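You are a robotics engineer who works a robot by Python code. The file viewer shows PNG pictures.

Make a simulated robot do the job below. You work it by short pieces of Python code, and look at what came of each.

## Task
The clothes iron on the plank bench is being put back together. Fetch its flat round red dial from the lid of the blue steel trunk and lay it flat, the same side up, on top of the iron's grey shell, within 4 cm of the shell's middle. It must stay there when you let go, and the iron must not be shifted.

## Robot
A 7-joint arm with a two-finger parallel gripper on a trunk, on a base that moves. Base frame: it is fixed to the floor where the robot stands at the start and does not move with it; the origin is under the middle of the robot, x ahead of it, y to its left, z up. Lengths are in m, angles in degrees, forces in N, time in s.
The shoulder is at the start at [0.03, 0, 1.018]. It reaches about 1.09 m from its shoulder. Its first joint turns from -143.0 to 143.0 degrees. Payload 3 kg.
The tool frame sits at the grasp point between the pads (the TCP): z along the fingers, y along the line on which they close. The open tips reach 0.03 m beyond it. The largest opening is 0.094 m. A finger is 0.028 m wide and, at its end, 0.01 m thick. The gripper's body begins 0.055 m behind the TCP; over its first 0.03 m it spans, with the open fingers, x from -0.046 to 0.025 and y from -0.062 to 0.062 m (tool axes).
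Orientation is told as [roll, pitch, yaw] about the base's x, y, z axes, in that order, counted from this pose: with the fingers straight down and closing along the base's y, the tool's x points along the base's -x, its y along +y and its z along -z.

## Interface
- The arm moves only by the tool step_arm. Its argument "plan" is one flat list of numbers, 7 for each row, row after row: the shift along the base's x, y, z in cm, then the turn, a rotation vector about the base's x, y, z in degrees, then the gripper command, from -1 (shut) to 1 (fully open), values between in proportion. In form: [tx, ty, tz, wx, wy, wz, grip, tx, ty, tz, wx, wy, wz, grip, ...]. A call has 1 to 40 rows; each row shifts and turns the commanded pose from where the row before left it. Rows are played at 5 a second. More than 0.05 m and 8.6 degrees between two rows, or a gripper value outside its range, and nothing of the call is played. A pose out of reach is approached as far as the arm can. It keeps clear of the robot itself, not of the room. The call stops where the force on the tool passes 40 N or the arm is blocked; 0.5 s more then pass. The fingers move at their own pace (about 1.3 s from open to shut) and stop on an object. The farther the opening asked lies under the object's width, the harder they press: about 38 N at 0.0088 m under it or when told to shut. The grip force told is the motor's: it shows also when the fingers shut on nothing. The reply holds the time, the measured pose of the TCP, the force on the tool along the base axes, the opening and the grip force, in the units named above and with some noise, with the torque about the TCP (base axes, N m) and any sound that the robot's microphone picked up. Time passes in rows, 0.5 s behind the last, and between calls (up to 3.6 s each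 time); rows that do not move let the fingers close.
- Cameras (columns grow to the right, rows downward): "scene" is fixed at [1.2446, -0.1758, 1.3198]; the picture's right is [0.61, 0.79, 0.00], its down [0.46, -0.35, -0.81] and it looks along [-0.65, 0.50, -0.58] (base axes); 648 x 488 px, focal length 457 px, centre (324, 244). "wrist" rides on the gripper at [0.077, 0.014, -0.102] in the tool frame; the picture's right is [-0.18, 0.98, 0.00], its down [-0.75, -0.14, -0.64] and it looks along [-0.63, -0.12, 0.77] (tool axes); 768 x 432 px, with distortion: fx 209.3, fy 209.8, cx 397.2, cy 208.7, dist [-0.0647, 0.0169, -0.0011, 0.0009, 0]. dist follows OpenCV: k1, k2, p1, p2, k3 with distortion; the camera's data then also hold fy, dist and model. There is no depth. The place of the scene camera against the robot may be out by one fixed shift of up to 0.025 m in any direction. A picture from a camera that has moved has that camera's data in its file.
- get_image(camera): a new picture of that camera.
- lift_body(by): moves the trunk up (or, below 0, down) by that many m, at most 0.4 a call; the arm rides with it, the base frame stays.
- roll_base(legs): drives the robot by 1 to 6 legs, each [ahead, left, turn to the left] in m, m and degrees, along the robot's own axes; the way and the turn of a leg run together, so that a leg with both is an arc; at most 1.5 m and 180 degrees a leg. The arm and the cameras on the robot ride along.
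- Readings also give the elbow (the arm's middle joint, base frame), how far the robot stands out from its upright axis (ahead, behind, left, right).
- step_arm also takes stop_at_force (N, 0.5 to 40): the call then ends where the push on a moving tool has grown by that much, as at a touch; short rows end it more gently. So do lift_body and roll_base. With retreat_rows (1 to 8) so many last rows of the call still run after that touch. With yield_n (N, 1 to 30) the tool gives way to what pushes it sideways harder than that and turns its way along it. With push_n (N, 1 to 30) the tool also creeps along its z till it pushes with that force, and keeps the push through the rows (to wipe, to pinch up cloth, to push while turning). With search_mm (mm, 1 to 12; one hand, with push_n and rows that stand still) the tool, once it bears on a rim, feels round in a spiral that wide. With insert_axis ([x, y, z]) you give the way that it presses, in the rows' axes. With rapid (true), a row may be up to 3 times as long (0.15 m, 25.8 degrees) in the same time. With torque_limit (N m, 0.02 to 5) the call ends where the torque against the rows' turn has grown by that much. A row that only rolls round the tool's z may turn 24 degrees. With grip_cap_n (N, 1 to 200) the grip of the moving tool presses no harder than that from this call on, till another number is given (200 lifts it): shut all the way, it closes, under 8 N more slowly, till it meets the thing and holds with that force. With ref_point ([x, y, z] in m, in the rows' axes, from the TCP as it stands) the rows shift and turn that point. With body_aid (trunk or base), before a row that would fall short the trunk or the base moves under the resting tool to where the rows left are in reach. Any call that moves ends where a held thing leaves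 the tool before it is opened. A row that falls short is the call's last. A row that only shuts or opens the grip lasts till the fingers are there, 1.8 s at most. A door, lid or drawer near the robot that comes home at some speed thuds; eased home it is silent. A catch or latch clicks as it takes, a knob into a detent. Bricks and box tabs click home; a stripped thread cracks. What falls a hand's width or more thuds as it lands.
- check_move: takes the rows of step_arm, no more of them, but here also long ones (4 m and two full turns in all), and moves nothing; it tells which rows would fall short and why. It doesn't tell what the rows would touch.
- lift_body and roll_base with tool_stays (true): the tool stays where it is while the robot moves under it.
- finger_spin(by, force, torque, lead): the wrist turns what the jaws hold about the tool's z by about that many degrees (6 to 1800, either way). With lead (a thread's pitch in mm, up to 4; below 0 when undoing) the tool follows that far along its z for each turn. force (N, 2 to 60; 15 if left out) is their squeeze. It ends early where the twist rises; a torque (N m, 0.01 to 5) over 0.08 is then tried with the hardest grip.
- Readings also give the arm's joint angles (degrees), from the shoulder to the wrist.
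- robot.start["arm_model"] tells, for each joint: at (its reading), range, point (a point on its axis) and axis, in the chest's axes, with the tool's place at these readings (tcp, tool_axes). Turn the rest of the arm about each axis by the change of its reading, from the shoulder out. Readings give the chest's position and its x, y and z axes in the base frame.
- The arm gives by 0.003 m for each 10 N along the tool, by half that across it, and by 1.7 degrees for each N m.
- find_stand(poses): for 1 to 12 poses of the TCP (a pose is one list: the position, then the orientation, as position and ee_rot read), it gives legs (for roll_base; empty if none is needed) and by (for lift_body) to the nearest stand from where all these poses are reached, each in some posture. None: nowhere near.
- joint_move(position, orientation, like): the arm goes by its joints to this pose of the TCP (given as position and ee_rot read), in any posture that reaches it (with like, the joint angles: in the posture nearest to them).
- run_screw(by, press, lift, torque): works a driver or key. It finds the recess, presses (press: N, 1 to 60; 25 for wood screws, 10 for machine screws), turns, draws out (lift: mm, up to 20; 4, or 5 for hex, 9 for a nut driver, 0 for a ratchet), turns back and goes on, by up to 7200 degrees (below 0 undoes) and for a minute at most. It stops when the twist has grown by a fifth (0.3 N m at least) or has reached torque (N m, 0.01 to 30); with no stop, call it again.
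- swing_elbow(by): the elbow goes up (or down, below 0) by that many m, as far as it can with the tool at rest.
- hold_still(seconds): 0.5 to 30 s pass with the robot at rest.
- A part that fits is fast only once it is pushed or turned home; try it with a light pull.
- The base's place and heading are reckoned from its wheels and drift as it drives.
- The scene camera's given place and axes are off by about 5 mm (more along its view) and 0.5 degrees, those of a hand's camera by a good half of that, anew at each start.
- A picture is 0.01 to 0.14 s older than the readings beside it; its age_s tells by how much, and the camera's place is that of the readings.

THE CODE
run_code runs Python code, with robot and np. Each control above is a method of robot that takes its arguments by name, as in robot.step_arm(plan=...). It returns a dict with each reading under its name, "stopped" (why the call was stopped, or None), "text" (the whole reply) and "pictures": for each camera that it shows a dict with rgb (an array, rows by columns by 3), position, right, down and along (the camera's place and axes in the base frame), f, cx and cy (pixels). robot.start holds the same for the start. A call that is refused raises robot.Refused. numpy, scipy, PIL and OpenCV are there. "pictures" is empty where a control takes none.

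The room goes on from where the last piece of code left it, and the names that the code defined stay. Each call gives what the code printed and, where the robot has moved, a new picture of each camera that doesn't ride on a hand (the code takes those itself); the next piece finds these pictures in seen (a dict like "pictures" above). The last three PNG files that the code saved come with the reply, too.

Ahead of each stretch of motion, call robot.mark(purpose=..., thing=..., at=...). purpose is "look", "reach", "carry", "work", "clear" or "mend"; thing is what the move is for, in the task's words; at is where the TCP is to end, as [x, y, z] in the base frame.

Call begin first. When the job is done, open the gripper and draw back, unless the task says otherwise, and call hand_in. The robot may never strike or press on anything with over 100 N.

Request:
begin()

```text
The code runs in /workdir/runs/start0.
t: 0.0
position: [0.4541, -0.0412, 0.9168]
ee_rot: [0.0, 0.0, 0.0]
force: [0.2, -0.6, -0.5]
wrist_torque: [0.04, -0.04, -0.01]
opening: 0.0942
gripper_force: 0.1
joint angles: [5.1, 12.5, 0.9, 30.4, -3.9, 7.0, -2.6]
elbow: [0.3797, -0.0389, 1.3654]
trunk travel left (down, up): [-0.11, 0.28]
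robot x, y, heading: [-0.0007, 0.0019, 0.2]
stands out: [0.503, 0.288, 0.263, 0.259]
chest position: [0.0034, -0.0001, 1.1019]
chest axes: [[1.0, 0.0, -0.0022], [0.0, 1.0, -0.0003], [0.0022, 0.0003, 1.0]]
at 0 s; pictures: scene
```

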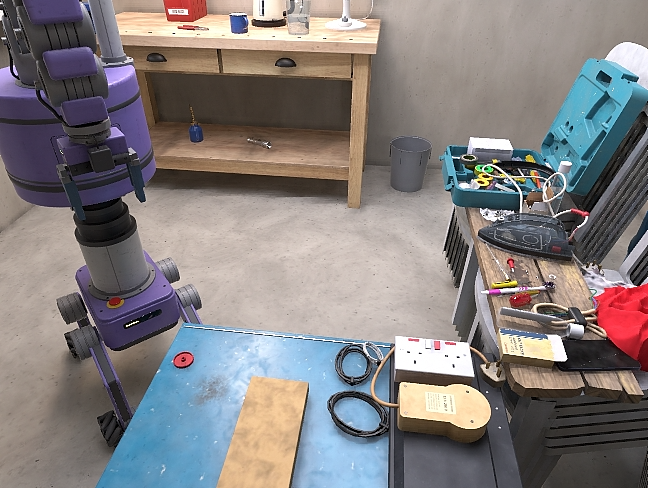

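```python
from PIL import Image
import cv2
print(robot.start.keys())
print(robot.start['arm_model'])
s=robot.get_image(camera='scene'); w=robot.get_image(camera='wrist')
S=s['pictures']['scene']; W=w['pictures']['wrist']
for p in (S,W): print({k:v for k,v in p.items() if k!='rgb'})
Image.fromarray(S['rgb']).resize((1944,1464),Image.LANCZOS).save('s.png')
Image.fromarray(W['rgb']).resize((1536,864),Image.LANCZOS).save('w.png')
Image.fromarray(S['rgb'][170:320,450:648]).resize((1584,1200),Image.LANCZOS).save('iron.png')
```

```text
dict_keys(['stopped', 'text', 't', 'position', 'ee_rot', 'force', 'wrist_torque', 'opening', 'gripper_force', 'joint angles', 'elbow', 'trunk travel left (down, up)', 'robot x, y, heading', 'stands out', 'chest position', 'chest axes', 'pictures', 'arm_model'])
{'at': [5.14, 12.5, 0.89, 30.36, -3.91, 7.01, -2.57], 'range': [[-141.0, 141.0], [-24.0, 37.0], [-36.0, 36.0], [-17.0, 37.0], [-164.0, 164.0], [-39.0, 39.0], [-172.0, 172.0]], 'point': [[0.0277, -0.0003, -0.0841], [0.0706, -0.0043, 0.1294], [0.153, -0.0128, 0.2377], [0.377, -0.0379, 0.2657], [0.4016, -0.039, 0.2021], [0.4489, -0.041, 0.0116], [0.4491, -0.041, -0.0484]], 'axis': [[0.0022, 0.0003, -1.0], [0.2687, 2.9879, 0.0015], [1.583, -0.1418, -1.2141], [0.4328, 3.9752, 0.1002], [0.3616, -0.0159, -0.9322], [0.1344, 2.997, 0.0011], [0.0033, 0.0002, -1.0]], 'slides': [False, False, False, False, False, False, False], 'tcp': [0.4496, -0.041, -0.1834], 'tool_axes': [[-1.0, 0.0, -0.0033], [0.0, 1.0, 0.0002], [0.0033, 0.0002, -1.0]]}
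{'position': array([ 1.2446, -0.1758,  1.3198]), 'right': array([0.6102, 0.7923, 0.    ]), 'down': array([ 0.4591, -0.3536, -0.815 ]), 'along': array([-0.6457,  0.4973, -0.5795]), 'f': 456.7, 'cx': 324.0, 'cy': 244.0, 'age_s': 0.072}
{'position': array([ 0.376 , -0.0255,  1.0173]), 'right': array([ 0.1847,  0.9828, -0.001 ]), 'down': array([ 0.7543, -0.1411,  0.6412]), 'along': array([ 0.63  , -0.1192, -0.7674]), 'f': 209.3, 'cx': 397.2, 'cy': 208.7, 'fy': 209.8, 'dist': array([-0.0647,  0.0169, -0.0011,  0.0009,  0.    ]), 'model': 'radial', 'age_s': 0.024}
at 0 s; pictures: s.png, w.png, iron.png
```

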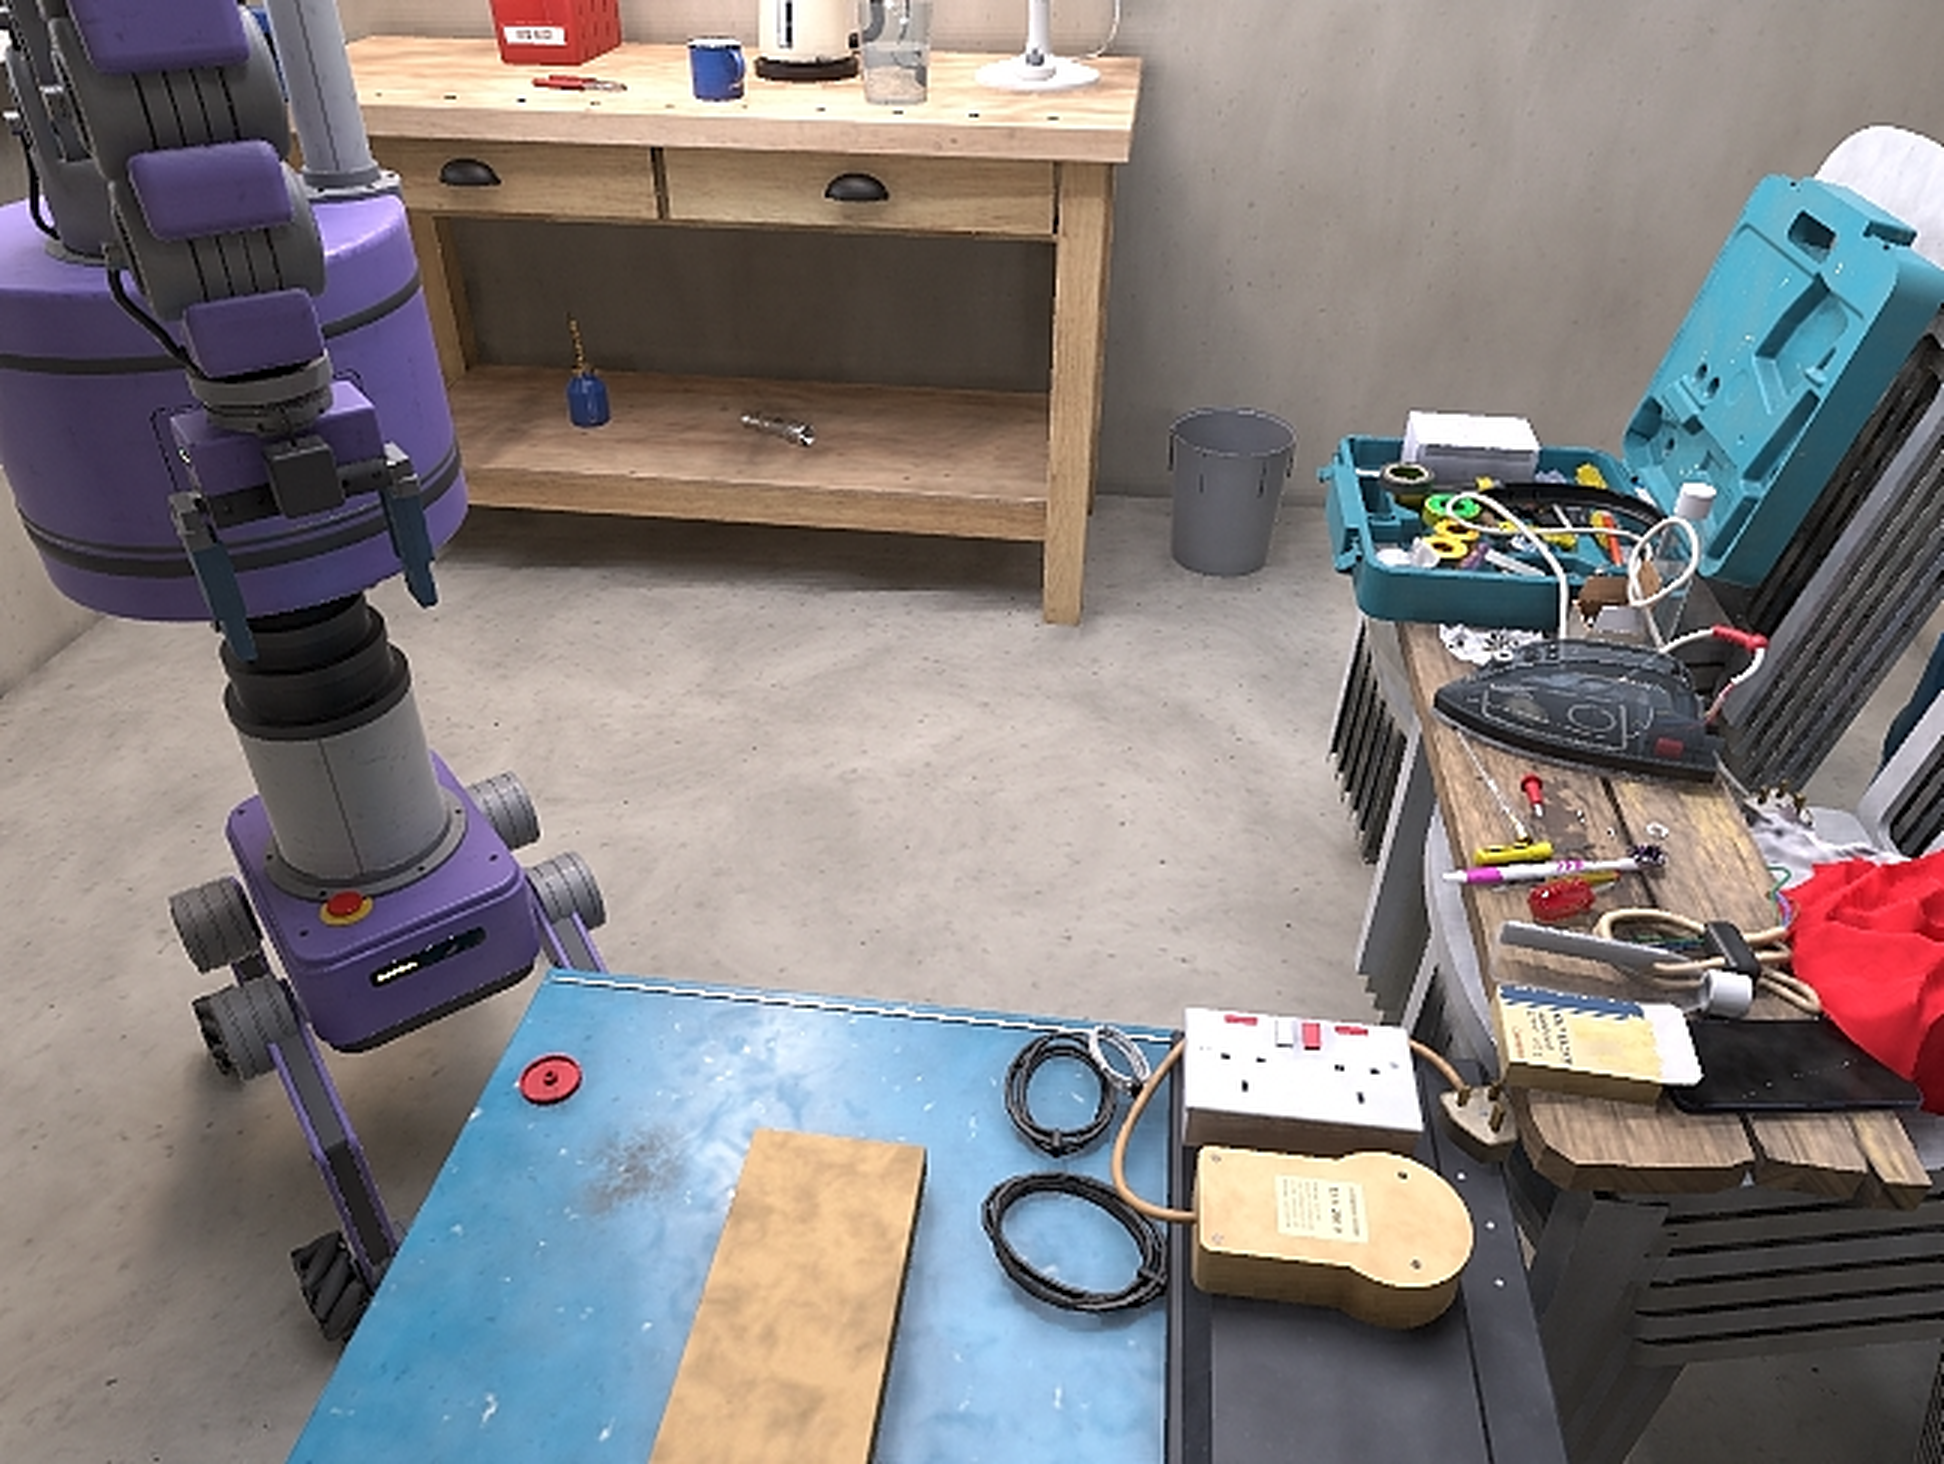

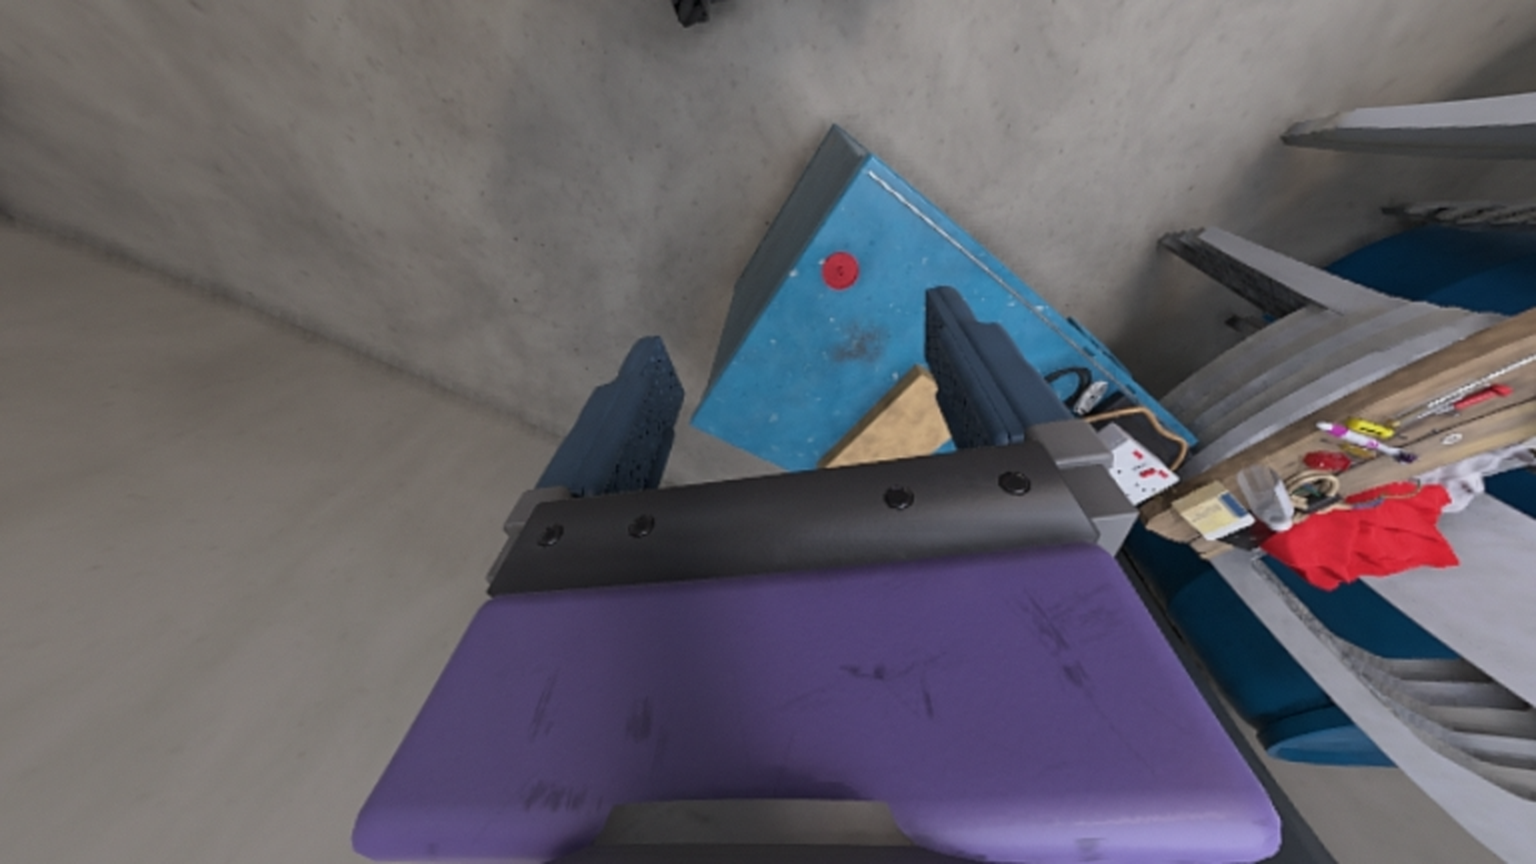

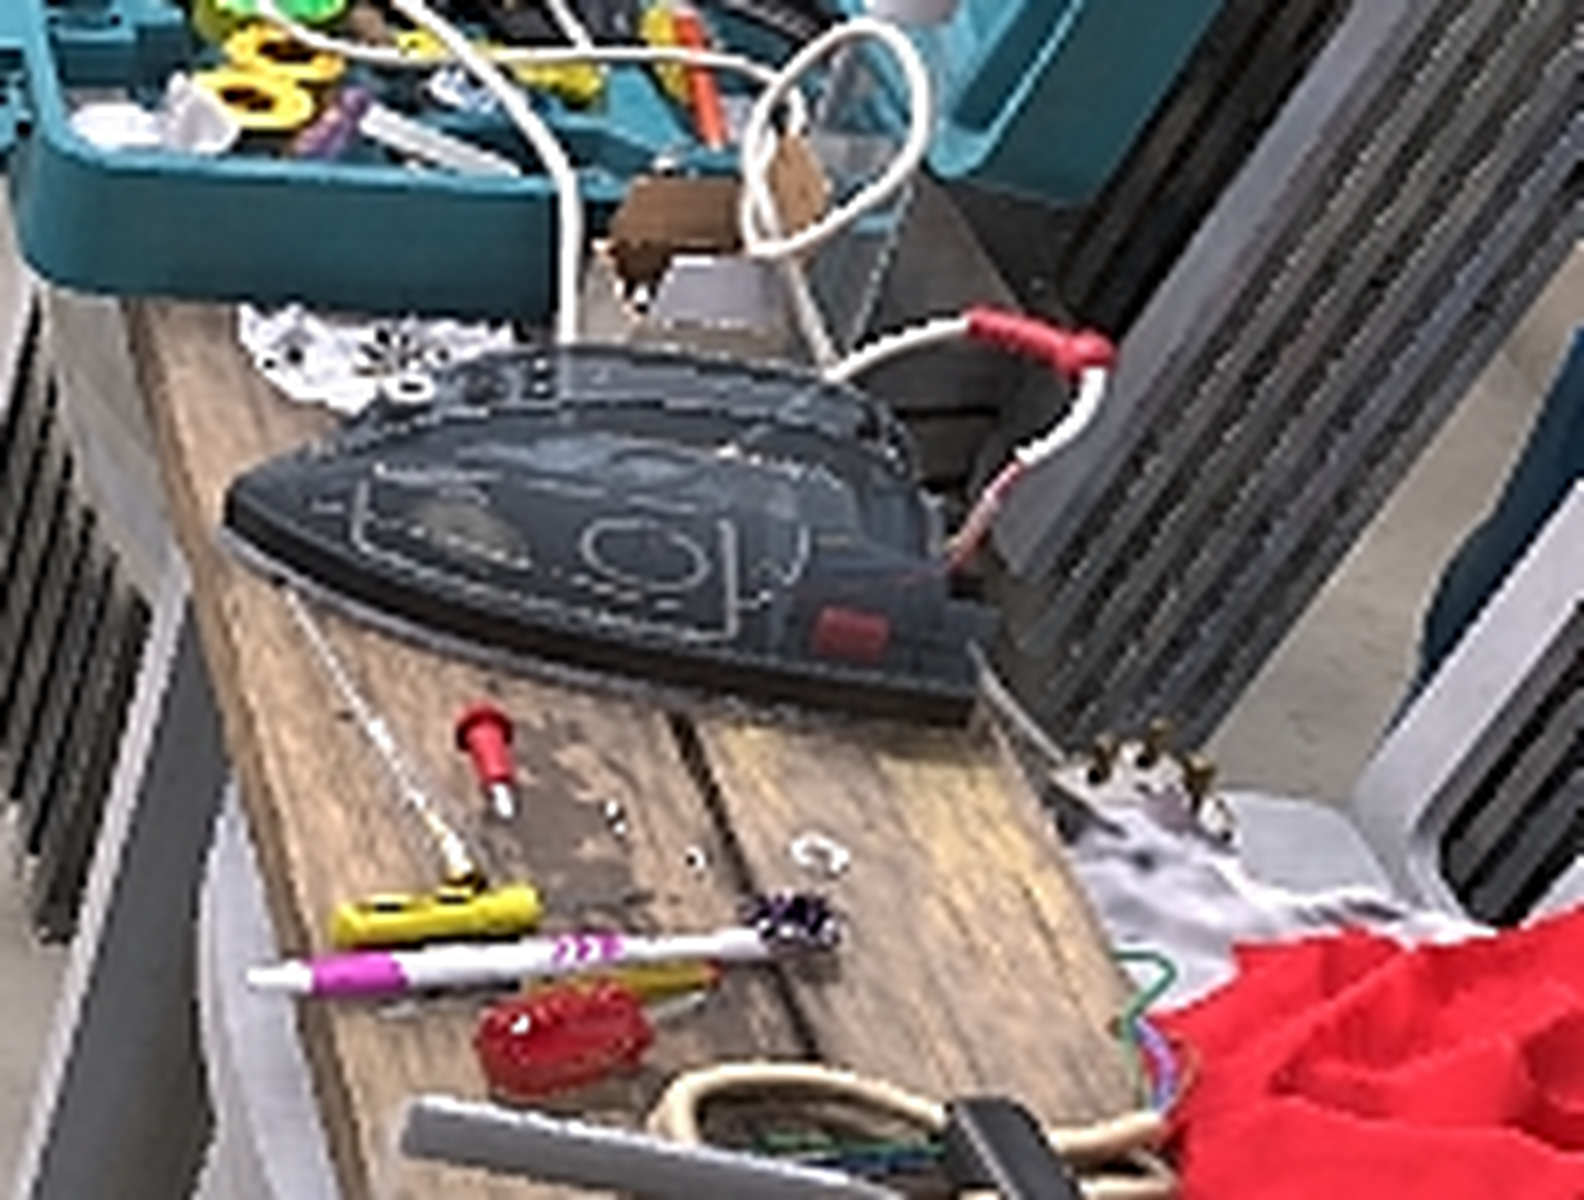

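```python
def ray(P,u,v):
    if 'dist' in P:
        K=np.array([[P['f'],0,P['cx']],[0,P['fy'],P['cy']],[0,0,1]])
        x,y=cv2.undistortPointsIter(np.array([[[u,v]]],float),K,np.array(P['dist']),None,None,(3,100,1e-9))[0,0]
    else:
        x=(u-P['cx'])/P['f']; y=(v-P['cy'])/P['f']
    d=P['along']+x*P['right']+y*P['down']
    return np.array(P['position']),d/np.linalg.norm(d)
def tri(*rs):
    A=np.zeros((3,3));b=np.zeros(3)
    for o,d in rs:
        M=np.eye(3)-np.outer(d,d);A+=M;b+=M@o
    p=np.linalg.solve(A,b)
    return p,[float(np.linalg.norm(np.cross(p-o,d))) for o,d in rs]
def onz(P,u,v,z):
    o,d=ray(P,u,v); return o+d*(z-o[2])/d[2]
def proj(P,p):
    q=np.array(p)-P['position']; x,y,z=q@P['right'],q@P['down'],q@P['along']
    x/=z;y/=z
    if 'dist' in P:
        k1,k2,p1,p2,k3=P['dist'];r=x*x+y*y;c=1+k1*r+k2*r*r+k3*r**3
        x,y=x*c+2*p1*x*y+p2*(r+2*x*x),y*c+p1*(r+2*y*y)+2*p2*x*y
        return np.array([P['cx']+P['f']*x,P['cy']+P['fy']*y])
    return np.array([P['cx']+P['f']*x,P['cy']+P['f']*y])
def crop(P,box,k,name):
    x0,y0,x1,y1=box
    Image.fromarray(P['rgb'][y0:y1,x0:x1]).resize(((x1-x0)*k,(y1-y0)*k),Image.BICUBIC).save(name)
def redblob(P,box):
    x0,y0,x1,y1=box
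    a=P['rgb'][y0:y1,x0:x1].astype(float)
    m=((a[...,0]-a[...,2])>15).astype(np.uint8)
    cs,_=cv2.findContours(m,cv2.RETR_EXTERNAL,cv2.CHAIN_APPROX_NONE)
    c=max(cs,key=cv2.contourArea); e=cv2.fitEllipse(c)
    return (e[0][0]+x0,e[0][1]+y0),e[1],e[2]
np.set_printoptions(precision=4,suppress=True)
es=redblob(S,(165,345,200,375)); ew=redblob(W,(400,115,440,155)); print(es,ew)
print('dial',tri(ray(S,*es[0]),ray(W,*ew[0])))
print('corner',tri(ray(S,551/3,969/3),ray(W,871/2,155/2)))
print('red cap',tri(ray(S,1560/3,900/3),ray(W,1326/2,461/2)))
print('yellow',tri(ray(S,1513/3,853/3),ray(W,1370/2,428/2)))
print('washer',tri(ray(S,1658/3,830/3),ray(W,1452/2,438/2)))
print('board corner',tri(ray(S,756/3,1131/3),ray(W,918/2,366/2)))
crop(S,(160,340,210,380),20,'a.png');crop(W,(395,115,445,155),20,'b.png')
print(proj(S,[0.4541,-0.0412+.047,0.9168-.03])*3,proj(S,[0.4541,-0.0412-.047,0.9168-.03])*3)
```

```text
((182.95865058898926, 359.2746067047119), (14.37024211883545, 20.551191329956055), 72.49713134765625) ((419.7046127319336, 135.08302879333496), (16.93387794494629, 17.91441535949707), 30.461973190307617)
dial (array([ 0.5511, -0.0132,  0.5614]), [0.004750731848367045, 0.004750731848367031])
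corner (array([0.4466, 0.0316, 0.5571]), [0.0033867337920540316, 0.0033867337920540997])
red cap (array([0.9109, 0.6335, 0.6296]), [0.0018403253703738133, 0.0018403253703738298])
yellow (array([0.8559, 0.6558, 0.6259]), [0.001242229661094962, 0.0012422296610951327])
washer (array([0.9054, 0.783 , 0.6179]), [0.001680390712673854, 0.0016803907126739525])
board corner (array([0.6873, 0.0728, 0.5715]), [0.0016936386362978143, 0.0016936386362977774])
[427.4706 612.5713] [269.0751 662.2128]
at 0 s; pictures: a.png, b.png
```

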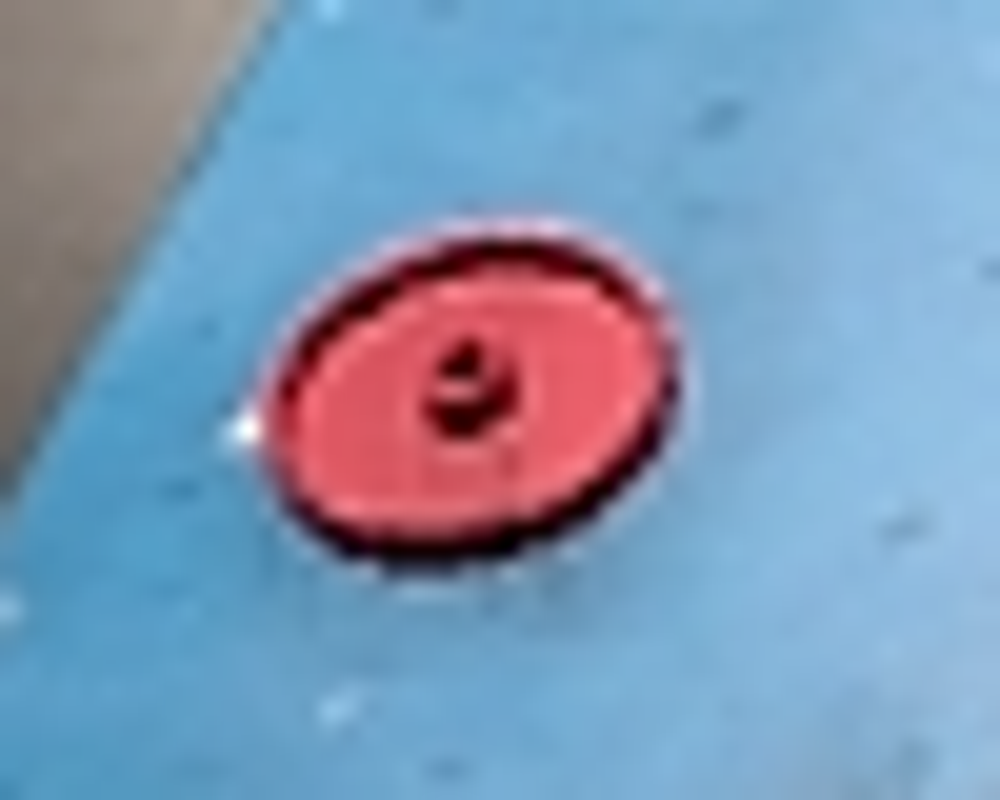

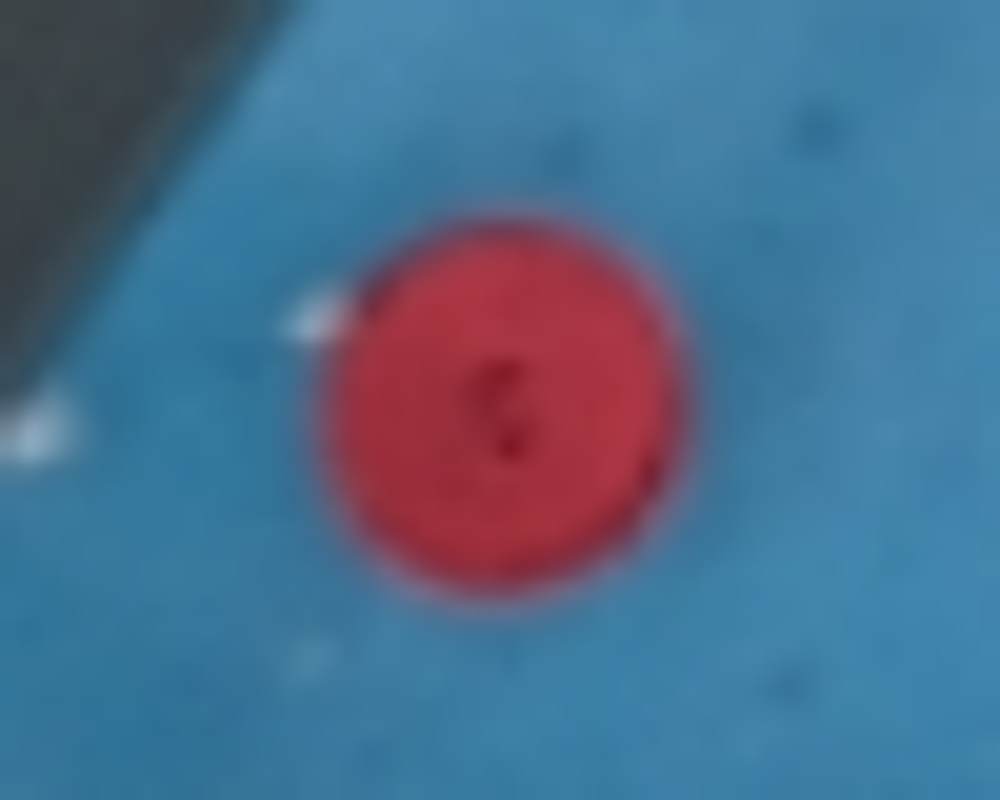

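```python
def I(u,v): return 450+u/8-0.5,170+v/8-0.5
for n,uv,z in [('nose',(222,545),.62),('rear near',(970,730),.62),('mid near',(560,680),.62),('top',(620,440),.68),('top',(620,440),.66),('far',(600,345),.68),('far',(600,345),.66)]:
    print(n,onz(S,*I(*uv),z))
for yaw in (0,30,45,60,90):
    try:
        r=robot.find_stand(poses=[[0.551,-0.013,0.585,0,0,yaw],[0.72,0.83,0.71,0,0,yaw],[0.72,0.83,0.82,0,0,yaw]]);print(yaw,r['text'])
        r=robot.find_stand(poses=[[0.72,0.83,0.71,0,0,yaw],[0.72,0.83,0.82,0,0,yaw]]);print(yaw,r['text'])
    except Exception as e: print(e)
print(robot.check_move(plan=[9.7,2.8,-20,0,0,0,1, 0,0,-13.5,0,0,0,1])['text'])
for uv in [(551,969),(1180,1030),(290,1460),(1490,1060)]: print('trunk',onz(S,uv[0]/3,uv[1]/3,.557))
for uv in [(1400,625),(1500,1100),(1540,1160),(1920,1180),(1720,780)]: print('bench',onz(S,uv[0]/3,uv[1]/3,.617))
for uv in [(1332,760),(1370,860),(1360,970),(1385,1010),(1065,622),(1220,575),(330,1335)]: print('floor',onz(S,uv[0]/3,uv[1]/3,0))
for uv in [(1160,240),(1285,135),(690,20),(835,125)]: print('floor w',onz(W,uv[0]/2,uv[1]/2,0))
```

```text
nose [0.6936 0.7703 0.62  ]
rear near [0.901 0.872 0.62 ]
mid near [0.8072 0.7932 0.62  ]
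top [0.7817 0.8397 0.68  ]
top [0.7673 0.8715 0.66  ]
far [0.7443 0.8868 0.68  ]
far [0.7287 0.92   0.66  ]
0 legs: [[0.225, 0.3, 0.0]]
by: -0.1
0 legs: [[0.225, 0.3, 0.0]]
by: -0.1
30 legs: [[0.225, 0.3, 0.0]]
by: -0.1
30 legs: [[0.225, 0.3, 0.0]]
by: -0.1
45 legs: [[0.225, 0.3, 0.0]]
by: -0.1
45 legs: [[0.225, 0.3, 0.0]]
by: -0.1
60 legs: [[0.225, 0.3, 0.0]]
by: -0.1
60 legs: [[0.225, 0.3, 0.0]]
by: -0.1
90 legs: [[0.225, 0.3, 0.0]]
by: -0.1
90 legs: [[0.225, 0.3, 0.0]]
by: -0.1
every row is in reach
trunk [0.4465 0.0282 0.557 ]
trunk [0.7878 0.3692 0.557 ]
trunk [ 0.7131 -0.2398  0.557 ]
trunk [0.9442 0.5255 0.557 ]
bench [0.5757 0.8765 0.617 ]
bench [0.9918 0.4471 0.617 ]
bench [1.0345 0.4269 0.617 ]
bench [1.1836 0.5967 0.617 ]
bench [0.9019 0.8846 0.617 ]
floor [0.1908 1.37   0.    ]
floor [0.388  1.2221 0.    ]
floor [0.525  1.0327 0.    ]
floor [0.5915 1.0014 0.    ]
floor [-0.4014  1.3119  0.    ]
floor [-0.3514  1.6738  0.    ]
floor [ 0.2183 -0.2174  0.    ]
floor w [0.8263 0.789  0.    ]
floor w [0.6437 0.9725 0.    ]
floor w [ 0.2544 -0.1975  0.    ]
floor w [0.4658 0.0403 0.    ]
at 0 s; pictures: scene
```

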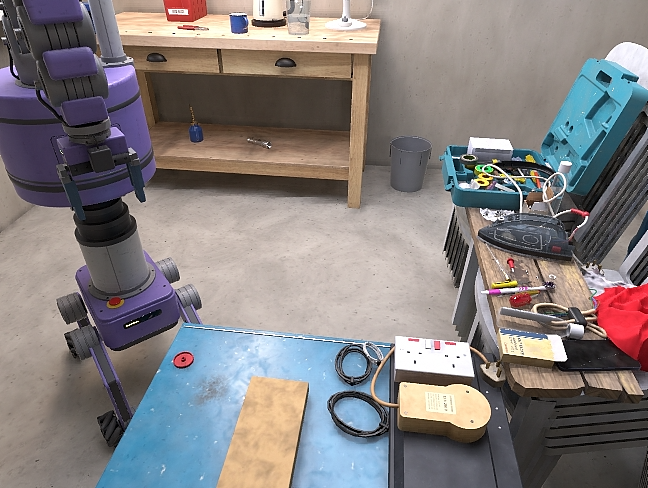

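```python
from scipy.spatial.transform import Rotation as Rot
cur={'p':np.array(robot.start['position'],float),'g':1.0}
def gv(op): return op/0.094*2-1
def rows(dp,dw=(0,0,0),g0=1,g1=None,n=8):
    if g1 is None:g1=g0
    t=np.linspace(0,1,n+1); s=(1-np.cos(np.pi*t))/2
    pl=[]
    for i in range(n):
        k=s[i+1]-s[i]
        pl+=list(np.array(dp)*100*k)+list(np.array(dw,float)*k)+[g0+(g1-g0)*s[i+1]]
    return [float(x) for x in pl]
tgt=np.array([0.550,-0.016,0.645])
robot.mark(purpose='reach',thing='red dial',at=[0.550,-0.016,0.59])
r=robot.step_arm(plan=rows(tgt-cur['p'],g0=1,g1=gv(0.068),n=11));print(r['text'])
W1=robot.get_image(camera='wrist')['pictures']['wrist']
Image.fromarray(W1['rgb']).resize((1536,864),Image.LANCZOS).save('w.png')
print({k:v for k,v in W1.items() if k!='rgb'})
```

```text
t: 3.2
position: [0.5475, -0.0164, 0.6463]
ee_rot: [0.0, -0.2, -0.1]
force: [0.3, 0.3, 1.0]
wrist_torque: [0.01, -0.01, -0.03]
opening: 0.0692
gripper_force: 0.1
joint angles: [0.1, 28.7, 1.5, 19.1, -0.5, 5.7, -2.5]
elbow: [0.4873, -0.0147, 1.1023]
joints allow a turn about the tool's z of: [200.0, -200.0]
trunk travel left (down, up): [-0.11, 0.28]
robot x, y, heading: [-0.0007, 0.0019, 0.2]
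stands out: [0.597, 0.288, 0.263, 0.259]
chest position: [0.0029, -0.0001, 1.1023]
chest axes: [[1.0, 0.0, -0.0029], [0.0, 1.0, -0.0005], [0.0029, 0.0005, 1.0]]
{'position': array([ 0.4708, -0.002 ,  0.7465]), 'right': array([0.1856, 0.9826, 0.0006]), 'down': array([ 0.7529, -0.1426,  0.6426]), 'along': array([ 0.6315, -0.1189, -0.7662]), 'f': 209.3, 'cx': 397.2, 'cy': 208.7, 'fy': 209.8, 'dist': array([-0.0647,  0.0169, -0.0011,  0.0009,  0.    ]), 'model': 'radial', 'age_s': 0.027}
at 3 s; pictures: scene, w.png
```

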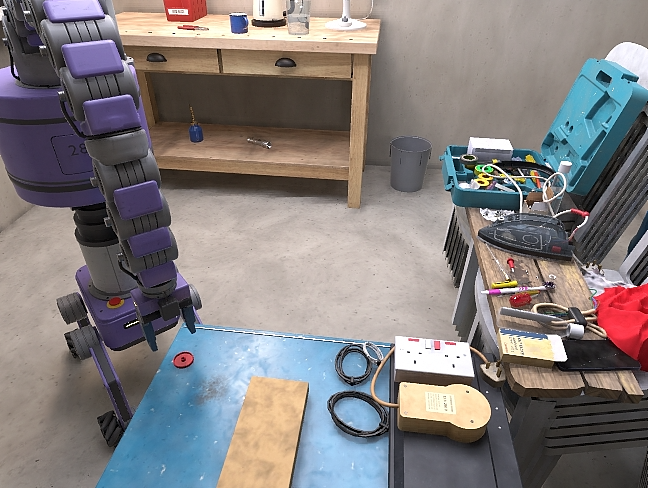

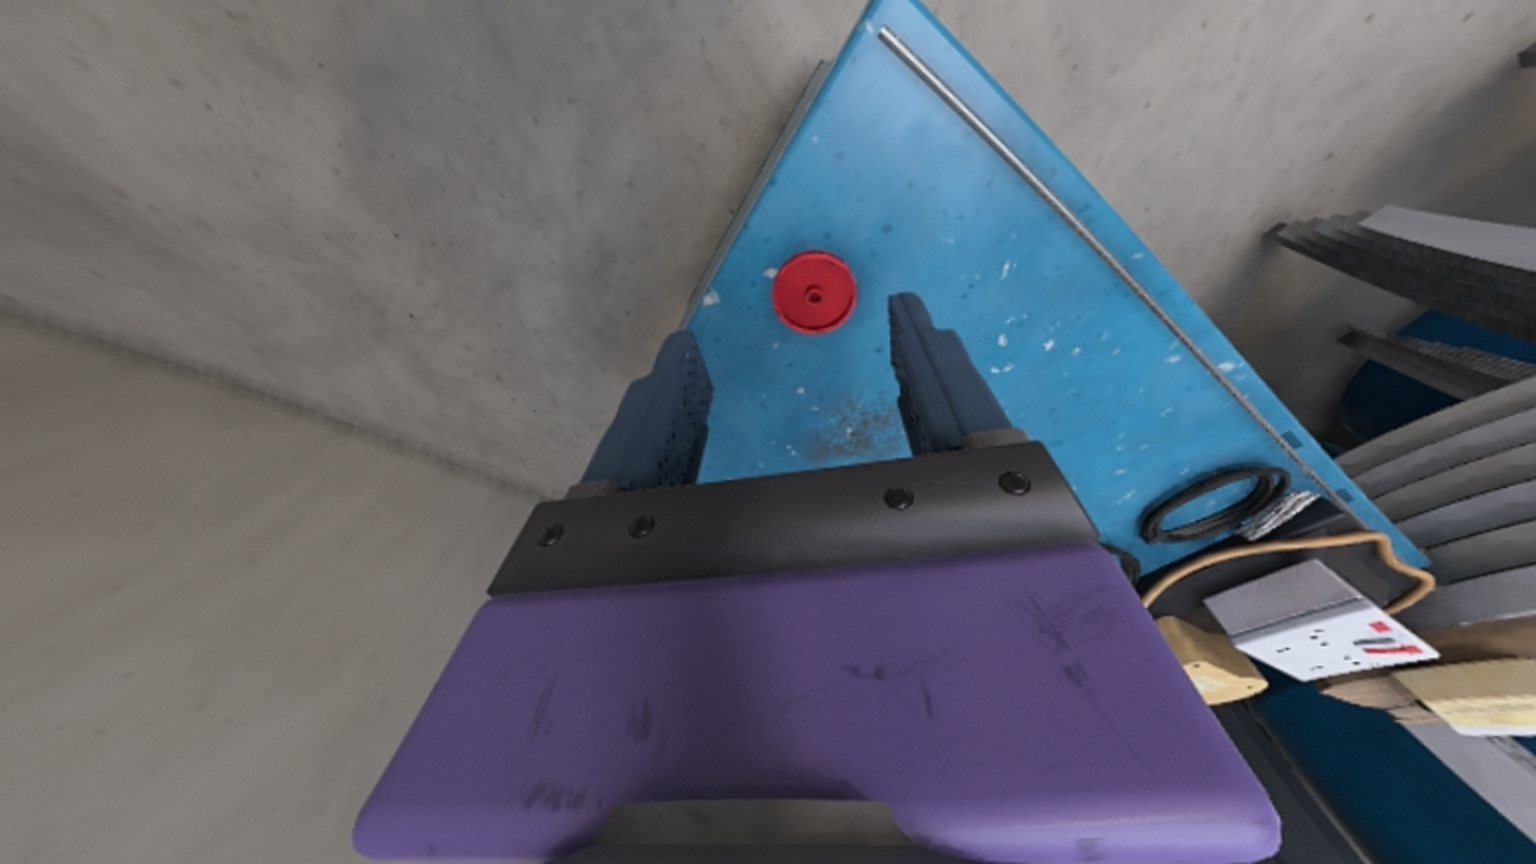

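```python
S1=seen['scene']
e1=redblob(W1,(375,115,440,175));print(e1)
print('dial ww',tri(ray(W,*ew[0]),ray(W1,*e1[0])))
print('dial sw1',tri(ray(S,*es[0]),ray(W1,*e1[0])))
def projN(P,pts):
    q=pts-P['position']; x,y,z=q@P['right'],q@P['down'],q@P['along']
    x=x/z;y=y/z
    if 'dist' in P:
        k1,k2,p1,p2,k3=P['dist'];r=x*x+y*y;c=1+k1*r+k2*r*r+k3*r**3
        x,y=x*c+2*p1*x*y+p2*(r+2*x*x),y*c+p1*(r+2*y*y)+2*p2*x*y
        return P['cx']+P['f']*x,P['cy']+P['fy']*y
    return P['cx']+P['f']*x,P['cy']+P['f']*y
def ortho(P,z,xr,yr,res):
    xs=np.arange(xr[1],xr[0],-res);ys=np.arange(yr[1],yr[0],-res)
    X,Y=np.meshgrid(xs,ys,indexing='ij')
    u,v=projN(P,np.stack([X,Y,np.full_like(X,z)],-1))
    return cv2.remap(P['rgb'],u.astype(np.float32),v.astype(np.float32),cv2.INTER_CUBIC)
xr=(0.44,0.66);yr=(-0.1,0.2)
Image.fromarray(np.vstack([np.hstack([ortho(P,.557,xr,yr,.0004) for P in (W,W1)]),np.hstack([ortho(P,.557,xr,yr,.0004) for P in (S,S1)])])).save('o.png')
crop(W1,(325,110,485,210),9,'b.png')
crop(S1,(130,290,220,380),12,'a.png')
for z in (.55,.555,.56,.565,.57):
    print(z,onz(W,*ew[0],z),onz(W1,*e1[0],z),onz(S,*es[0],z))
p=np.array(r['position'])
for sy in (1,-1):
    for dx in (-.007,.007):
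        q=p+[dx,sy*.0346,-.03];print(sy,dx,(proj(W1,q)+.5-[325,110])*9,(proj(S1,q)+.5-[130,290])*12)
```

```text
((406.63396072387695, 145.90684509277344), (40.443973541259766, 41.54606628417969), 65.10967254638672)
dial ww (array([ 0.556 , -0.0083,  0.5496]), [0.0003911047143482482, 0.0003911047143482077])
dial sw1 (array([ 0.5502, -0.0129,  0.56  ]), [0.004852443652930783, 0.004852443652930791])
0.55 [ 0.5562 -0.0081  0.55  ] [ 0.5555 -0.0085  0.55  ] [ 0.5404 -0.0156  0.55  ]
0.555 [ 0.5543 -0.0083  0.555 ] [ 0.5533 -0.0083  0.555 ] [ 0.545  -0.0167  0.555 ]
0.56 [ 0.5524 -0.0085  0.56  ] [ 0.5512 -0.0081  0.56  ] [ 0.5496 -0.0177  0.56  ]
0.565 [ 0.5504 -0.0087  0.565 ] [ 0.549 -0.008  0.565] [ 0.5542 -0.0188  0.565 ]
0.57 [ 0.5485 -0.0088  0.57  ] [ 0.5469 -0.0078  0.57  ] [ 0.5587 -0.0198  0.57  ]
1 -0.007 [1087.6418  440.2843] [756.7675 491.454 ]
1 0.007 [1095.2676  598.1371] [791.0503 538.4169]
-1 -0.007 [212.427  588.7661] [372.9937 675.1478]
-1 0.007 [267.0387 730.4387] [404.7753 725.6905]
at 3 s; pictures: o.png, b.png, a.png
```

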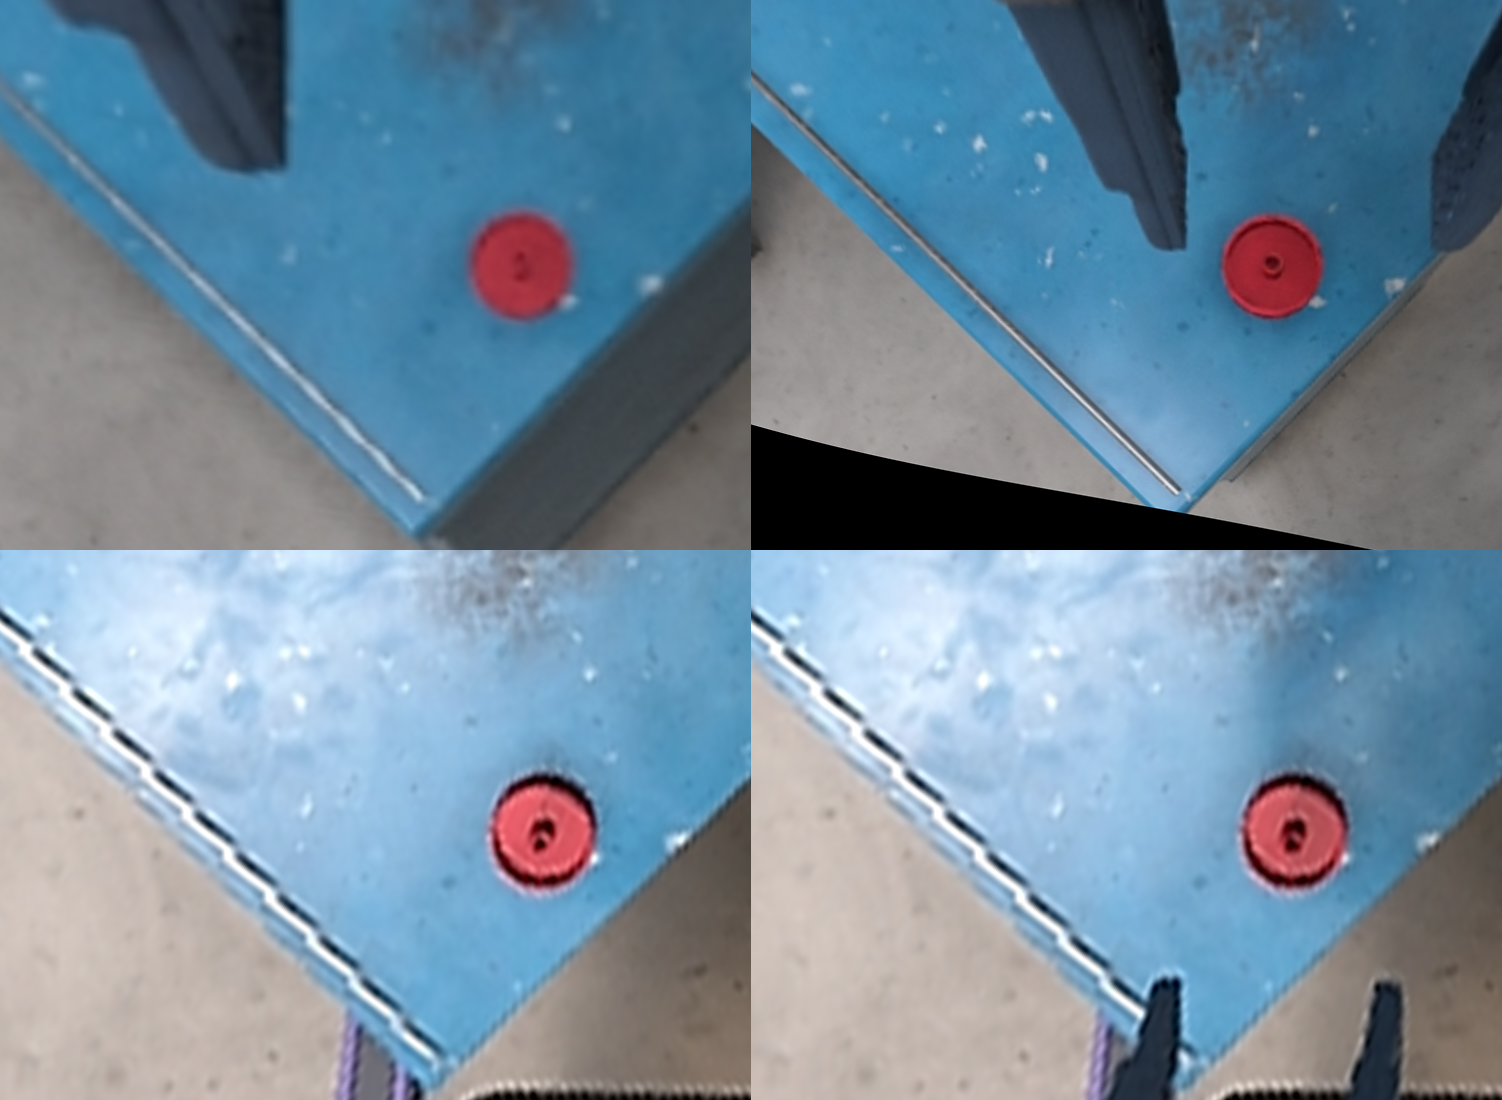

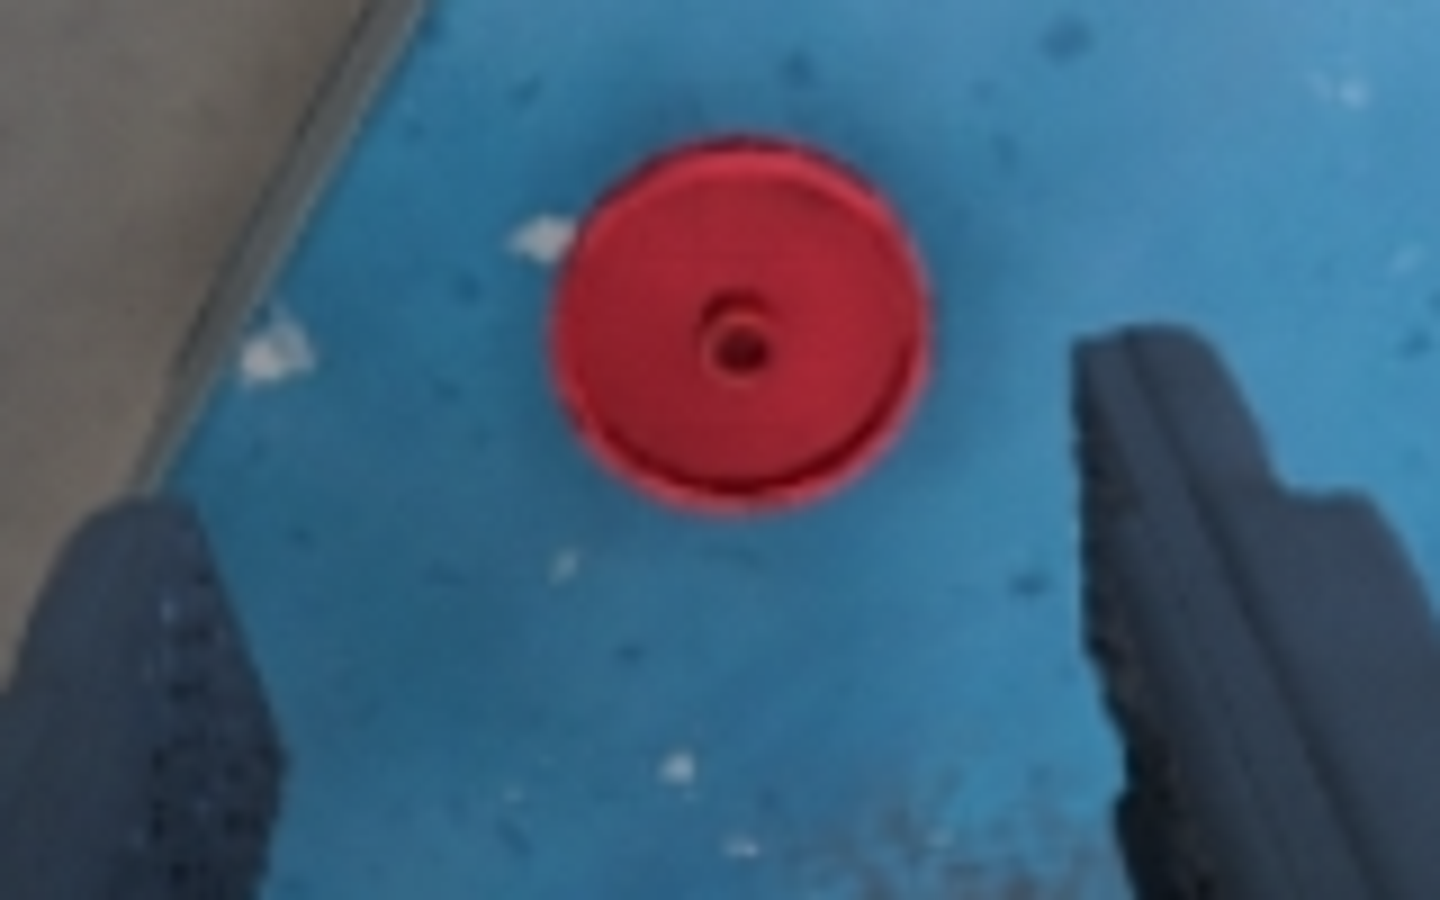

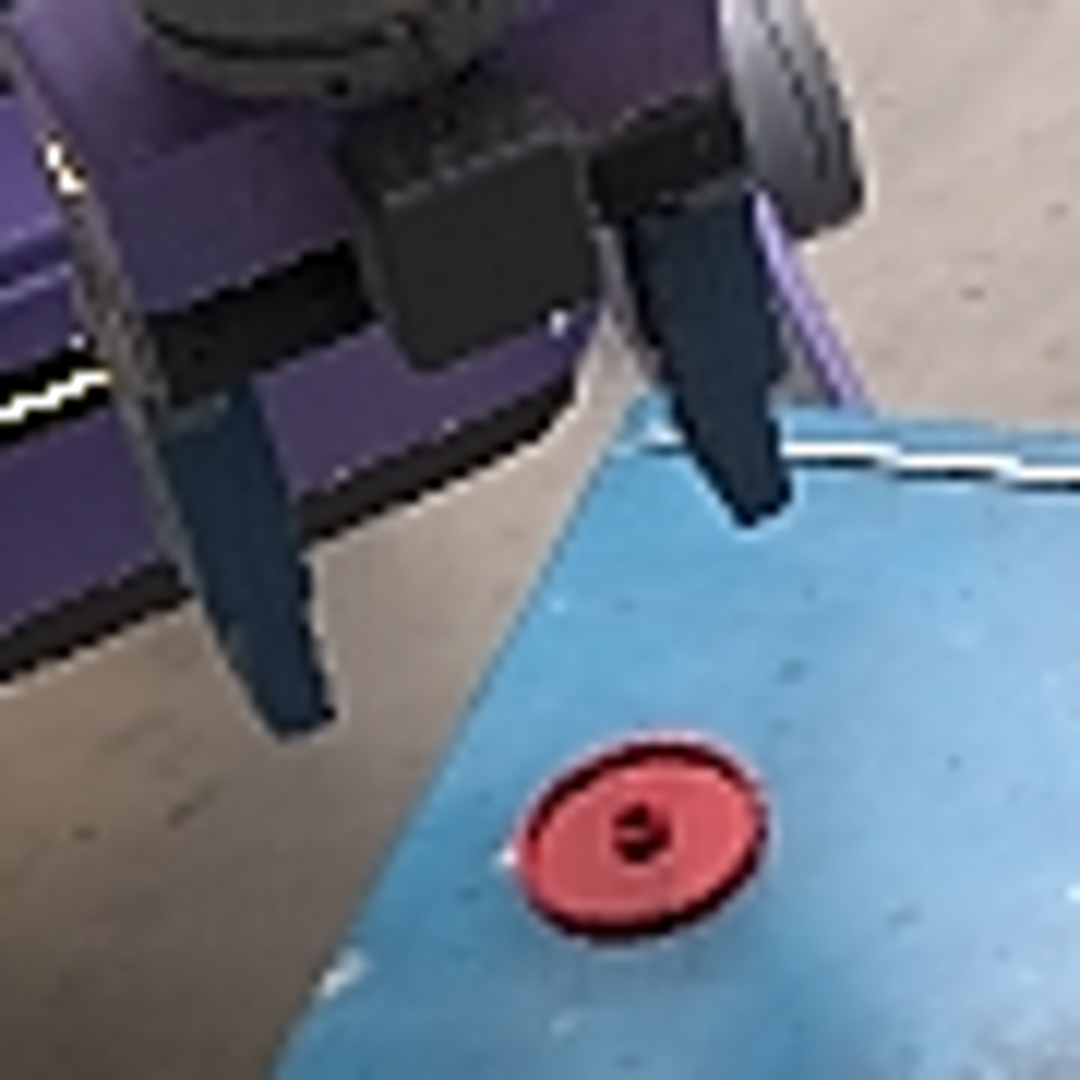

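```python
from scipy.optimize import least_squares
def o2pix(P,c,rw):
    return proj(P,[xr[1]-rw*.0004,yr[1]-c*.0004,.557])
sp=[((32,80),(48,90),(42,72)),((651,283),(644,287),(679,292)),((564,124),(563,131),(590,123)),((289,255),(298,258),(307,255)),((118,110),(130,117),(133,103)),((496,427),(494,423),(519,441)),((584,204),(581,207),(612,206)),((546,91),(547,99),(574,88))]
obs=[]  # (pt, cam, uv)
cams={'W':W,'W1':W1,'S':S}
for i,(a,b,c) in enumerate(sp):
    obs+= [(i,'W',o2pix(W,*a)),(i,'W1',o2pix(W1,*b)),(i,'S',o2pix(S,*c))]
n=len(sp)
obs+=[(n,'W',ew[0]),(n,'W1',e1[0]),(n,'S',es[0])]
def s3(u,v):return (u/3-.5,v/3-.5)
def w2(u,v):return (u/2-.5,v/2-.5)
ex=[((1560,900),(1326,461),None),((1513,853),(1370,428),None),((1658,830),(1452,438),None),((1241,1019),(1138,455),(1380,626)),((1351,1030),(1163,476),(1413,649))]
for j,(a,b,c) in enumerate(ex):
    obs+=[(n+1+j,'S',s3(*a)),(n+1+j,'W',w2(*b))]
    if c: obs+=[(n+1+j,'W1',w2(*c))]
NP=n+1+len(ex)
P0=np.array([tri(*[ray(cams[c],*uv) for k,c,uv in obs if k==i])[0] for i in range(NP)])
def adj(P,x):
    Q=dict(P);B=np.stack([P['right'],P['down'],P['along']],1)
    B2=B@Rot.from_rotvec(x[3:6]).as_matrix()
    Q['position']=P['position']+B@x[:3];Q['right'],Q['down'],Q['along']=B2.T
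    return Q
tips=[(np.array([0.5475,-0.0164,0.6163]),(130+(300+765)/2/12-.5,290+(718+505)/2/12-.5)),(np.array([0.4541,-0.0412,0.8868]),s3((243+428)/2,(654+602)/2))]
def res(x):
    C={'S':adj(S,x[:6]),'W':adj(W,x[6:12]),'W1':adj(W1,x[6:12])};pts=x[12:].reshape(-1,3)
    R=[(proj(C[c],pts[k])-np.array(uv))/(0.4 if k<=n else 0.8) for k,c,uv in obs]
    R+=[(proj(C['S'],p)-uv)/1.0 for p,uv in tips]
    R+=[x[:3]/.015,x[3:6]/.008,x[6:9]/.003,x[9:12]/.005,(pts[:n,2]-pts[:n,2].mean())/.0007]
    return np.concatenate(R)
sol=least_squares(res,np.r_[np.zeros(12),P0.ravel()]);X=sol.x
print(sol.cost,X[:12]);print(X[12:].reshape(-1,3))
cov=np.linalg.inv(sol.jac.T@sol.jac);print(np.sqrt(np.diag(cov))[12+3*n:15+3*n])
Sa=adj(S,X[:6]);print(Sa['position'])
```

```text
11.49922778009165 [-0.0017  0.0013  0.0116 -0.0006  0.0066 -0.0092 -0.0006 -0.0001 -0.0066
  0.0014 -0.0019  0.0001]
[[ 0.6297  0.1925  0.5492]
 [ 0.5453 -0.0615  0.5496]
 [ 0.6115 -0.0266  0.5497]
 [ 0.5579  0.0863  0.5493]
 [ 0.6176  0.1571  0.5496]
 [ 0.4872  0.0024  0.5499]
 [ 0.5791 -0.0346  0.5497]
 [ 0.6252 -0.0198  0.5496]
 [ 0.5515 -0.0086  0.5534]
 [ 0.909   0.6372  0.6304]
 [ 0.8541  0.6599  0.6263]
 [ 0.9031  0.7871  0.6191]
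 [ 0.8467  0.3642  0.626 ]
 [ 0.8975  0.4161  0.6264]]
[0.0024 0.0014 0.0024]
[ 1.2366 -0.1718  1.312 ]
at 3 s; pictures: none, as the robot has not moved
```

```python
robot.mark(purpose='reach',thing='red dial',at=[0.5525,-0.0086,0.580])
r=robot.step_arm(plan=rows([0.005,0.0078,-0.054],g0=gv(0.068),g1=gv(0.060),n=5));print(r['text'])
g=robot.get_image(camera='wrist');W2=g['pictures']['wrist']
S2=robot.get_image(camera='scene')['pictures']['scene']
crop(W2,(325,120,485,220),9,'b.png');crop(S2,(140,310,230,390),12,'a.png')
e2=redblob(W2,(350,120,450,215));print(e2)
Wa=lambda P:adj(P,X[6:12])
print(tri(ray(Wa(W2),*e2[0]),ray(Wa(W1),*e1[0])),tri(ray(W2,*e2[0]),ray(W1,*e1[0])),W2['position'])
```

```text
t: 4.5
position: [0.5546, -0.0088, 0.5907]
ee_rot: [-0.1, 0.2, -0.2]
force: [0.0, -0.5, 0.5]
wrist_torque: [0.02, -0.02, 0.02]
opening: 0.0602
gripper_force: 0.1
joint angles: [-0.5, 32.0, 1.0, 16.2, 0.6, 6.4, -2.1]
elbow: [0.4868, -0.007, 1.0487]
joints allow a turn about the tool's z of: [200.0, -200.0]
trunk travel left (down, up): [-0.11, 0.28]
robot x, y, heading: [-0.0007, 0.0019, 0.2]
stands out: [0.603, 0.288, 0.263, 0.259]
chest position: [0.0032, 0.0001, 1.1023]
chest axes: [[1.0, 0.0, -0.0032], [0.0, 1.0, -0.0006], [0.0032, 0.0006, 1.0]]
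Traceback (most recent call last):
  File "code7", line 7, in <module>
    e2=redblob(W2,(350,120,450,215));print(e2)
  File "code2", line 34, in redblob
    c=max(cs,key=cv2.contourArea); e=cv2.fitEllipse(c)
ValueError: max() iterable argument is empty
at 5 s; pictures: scene, b.png, a.png
```

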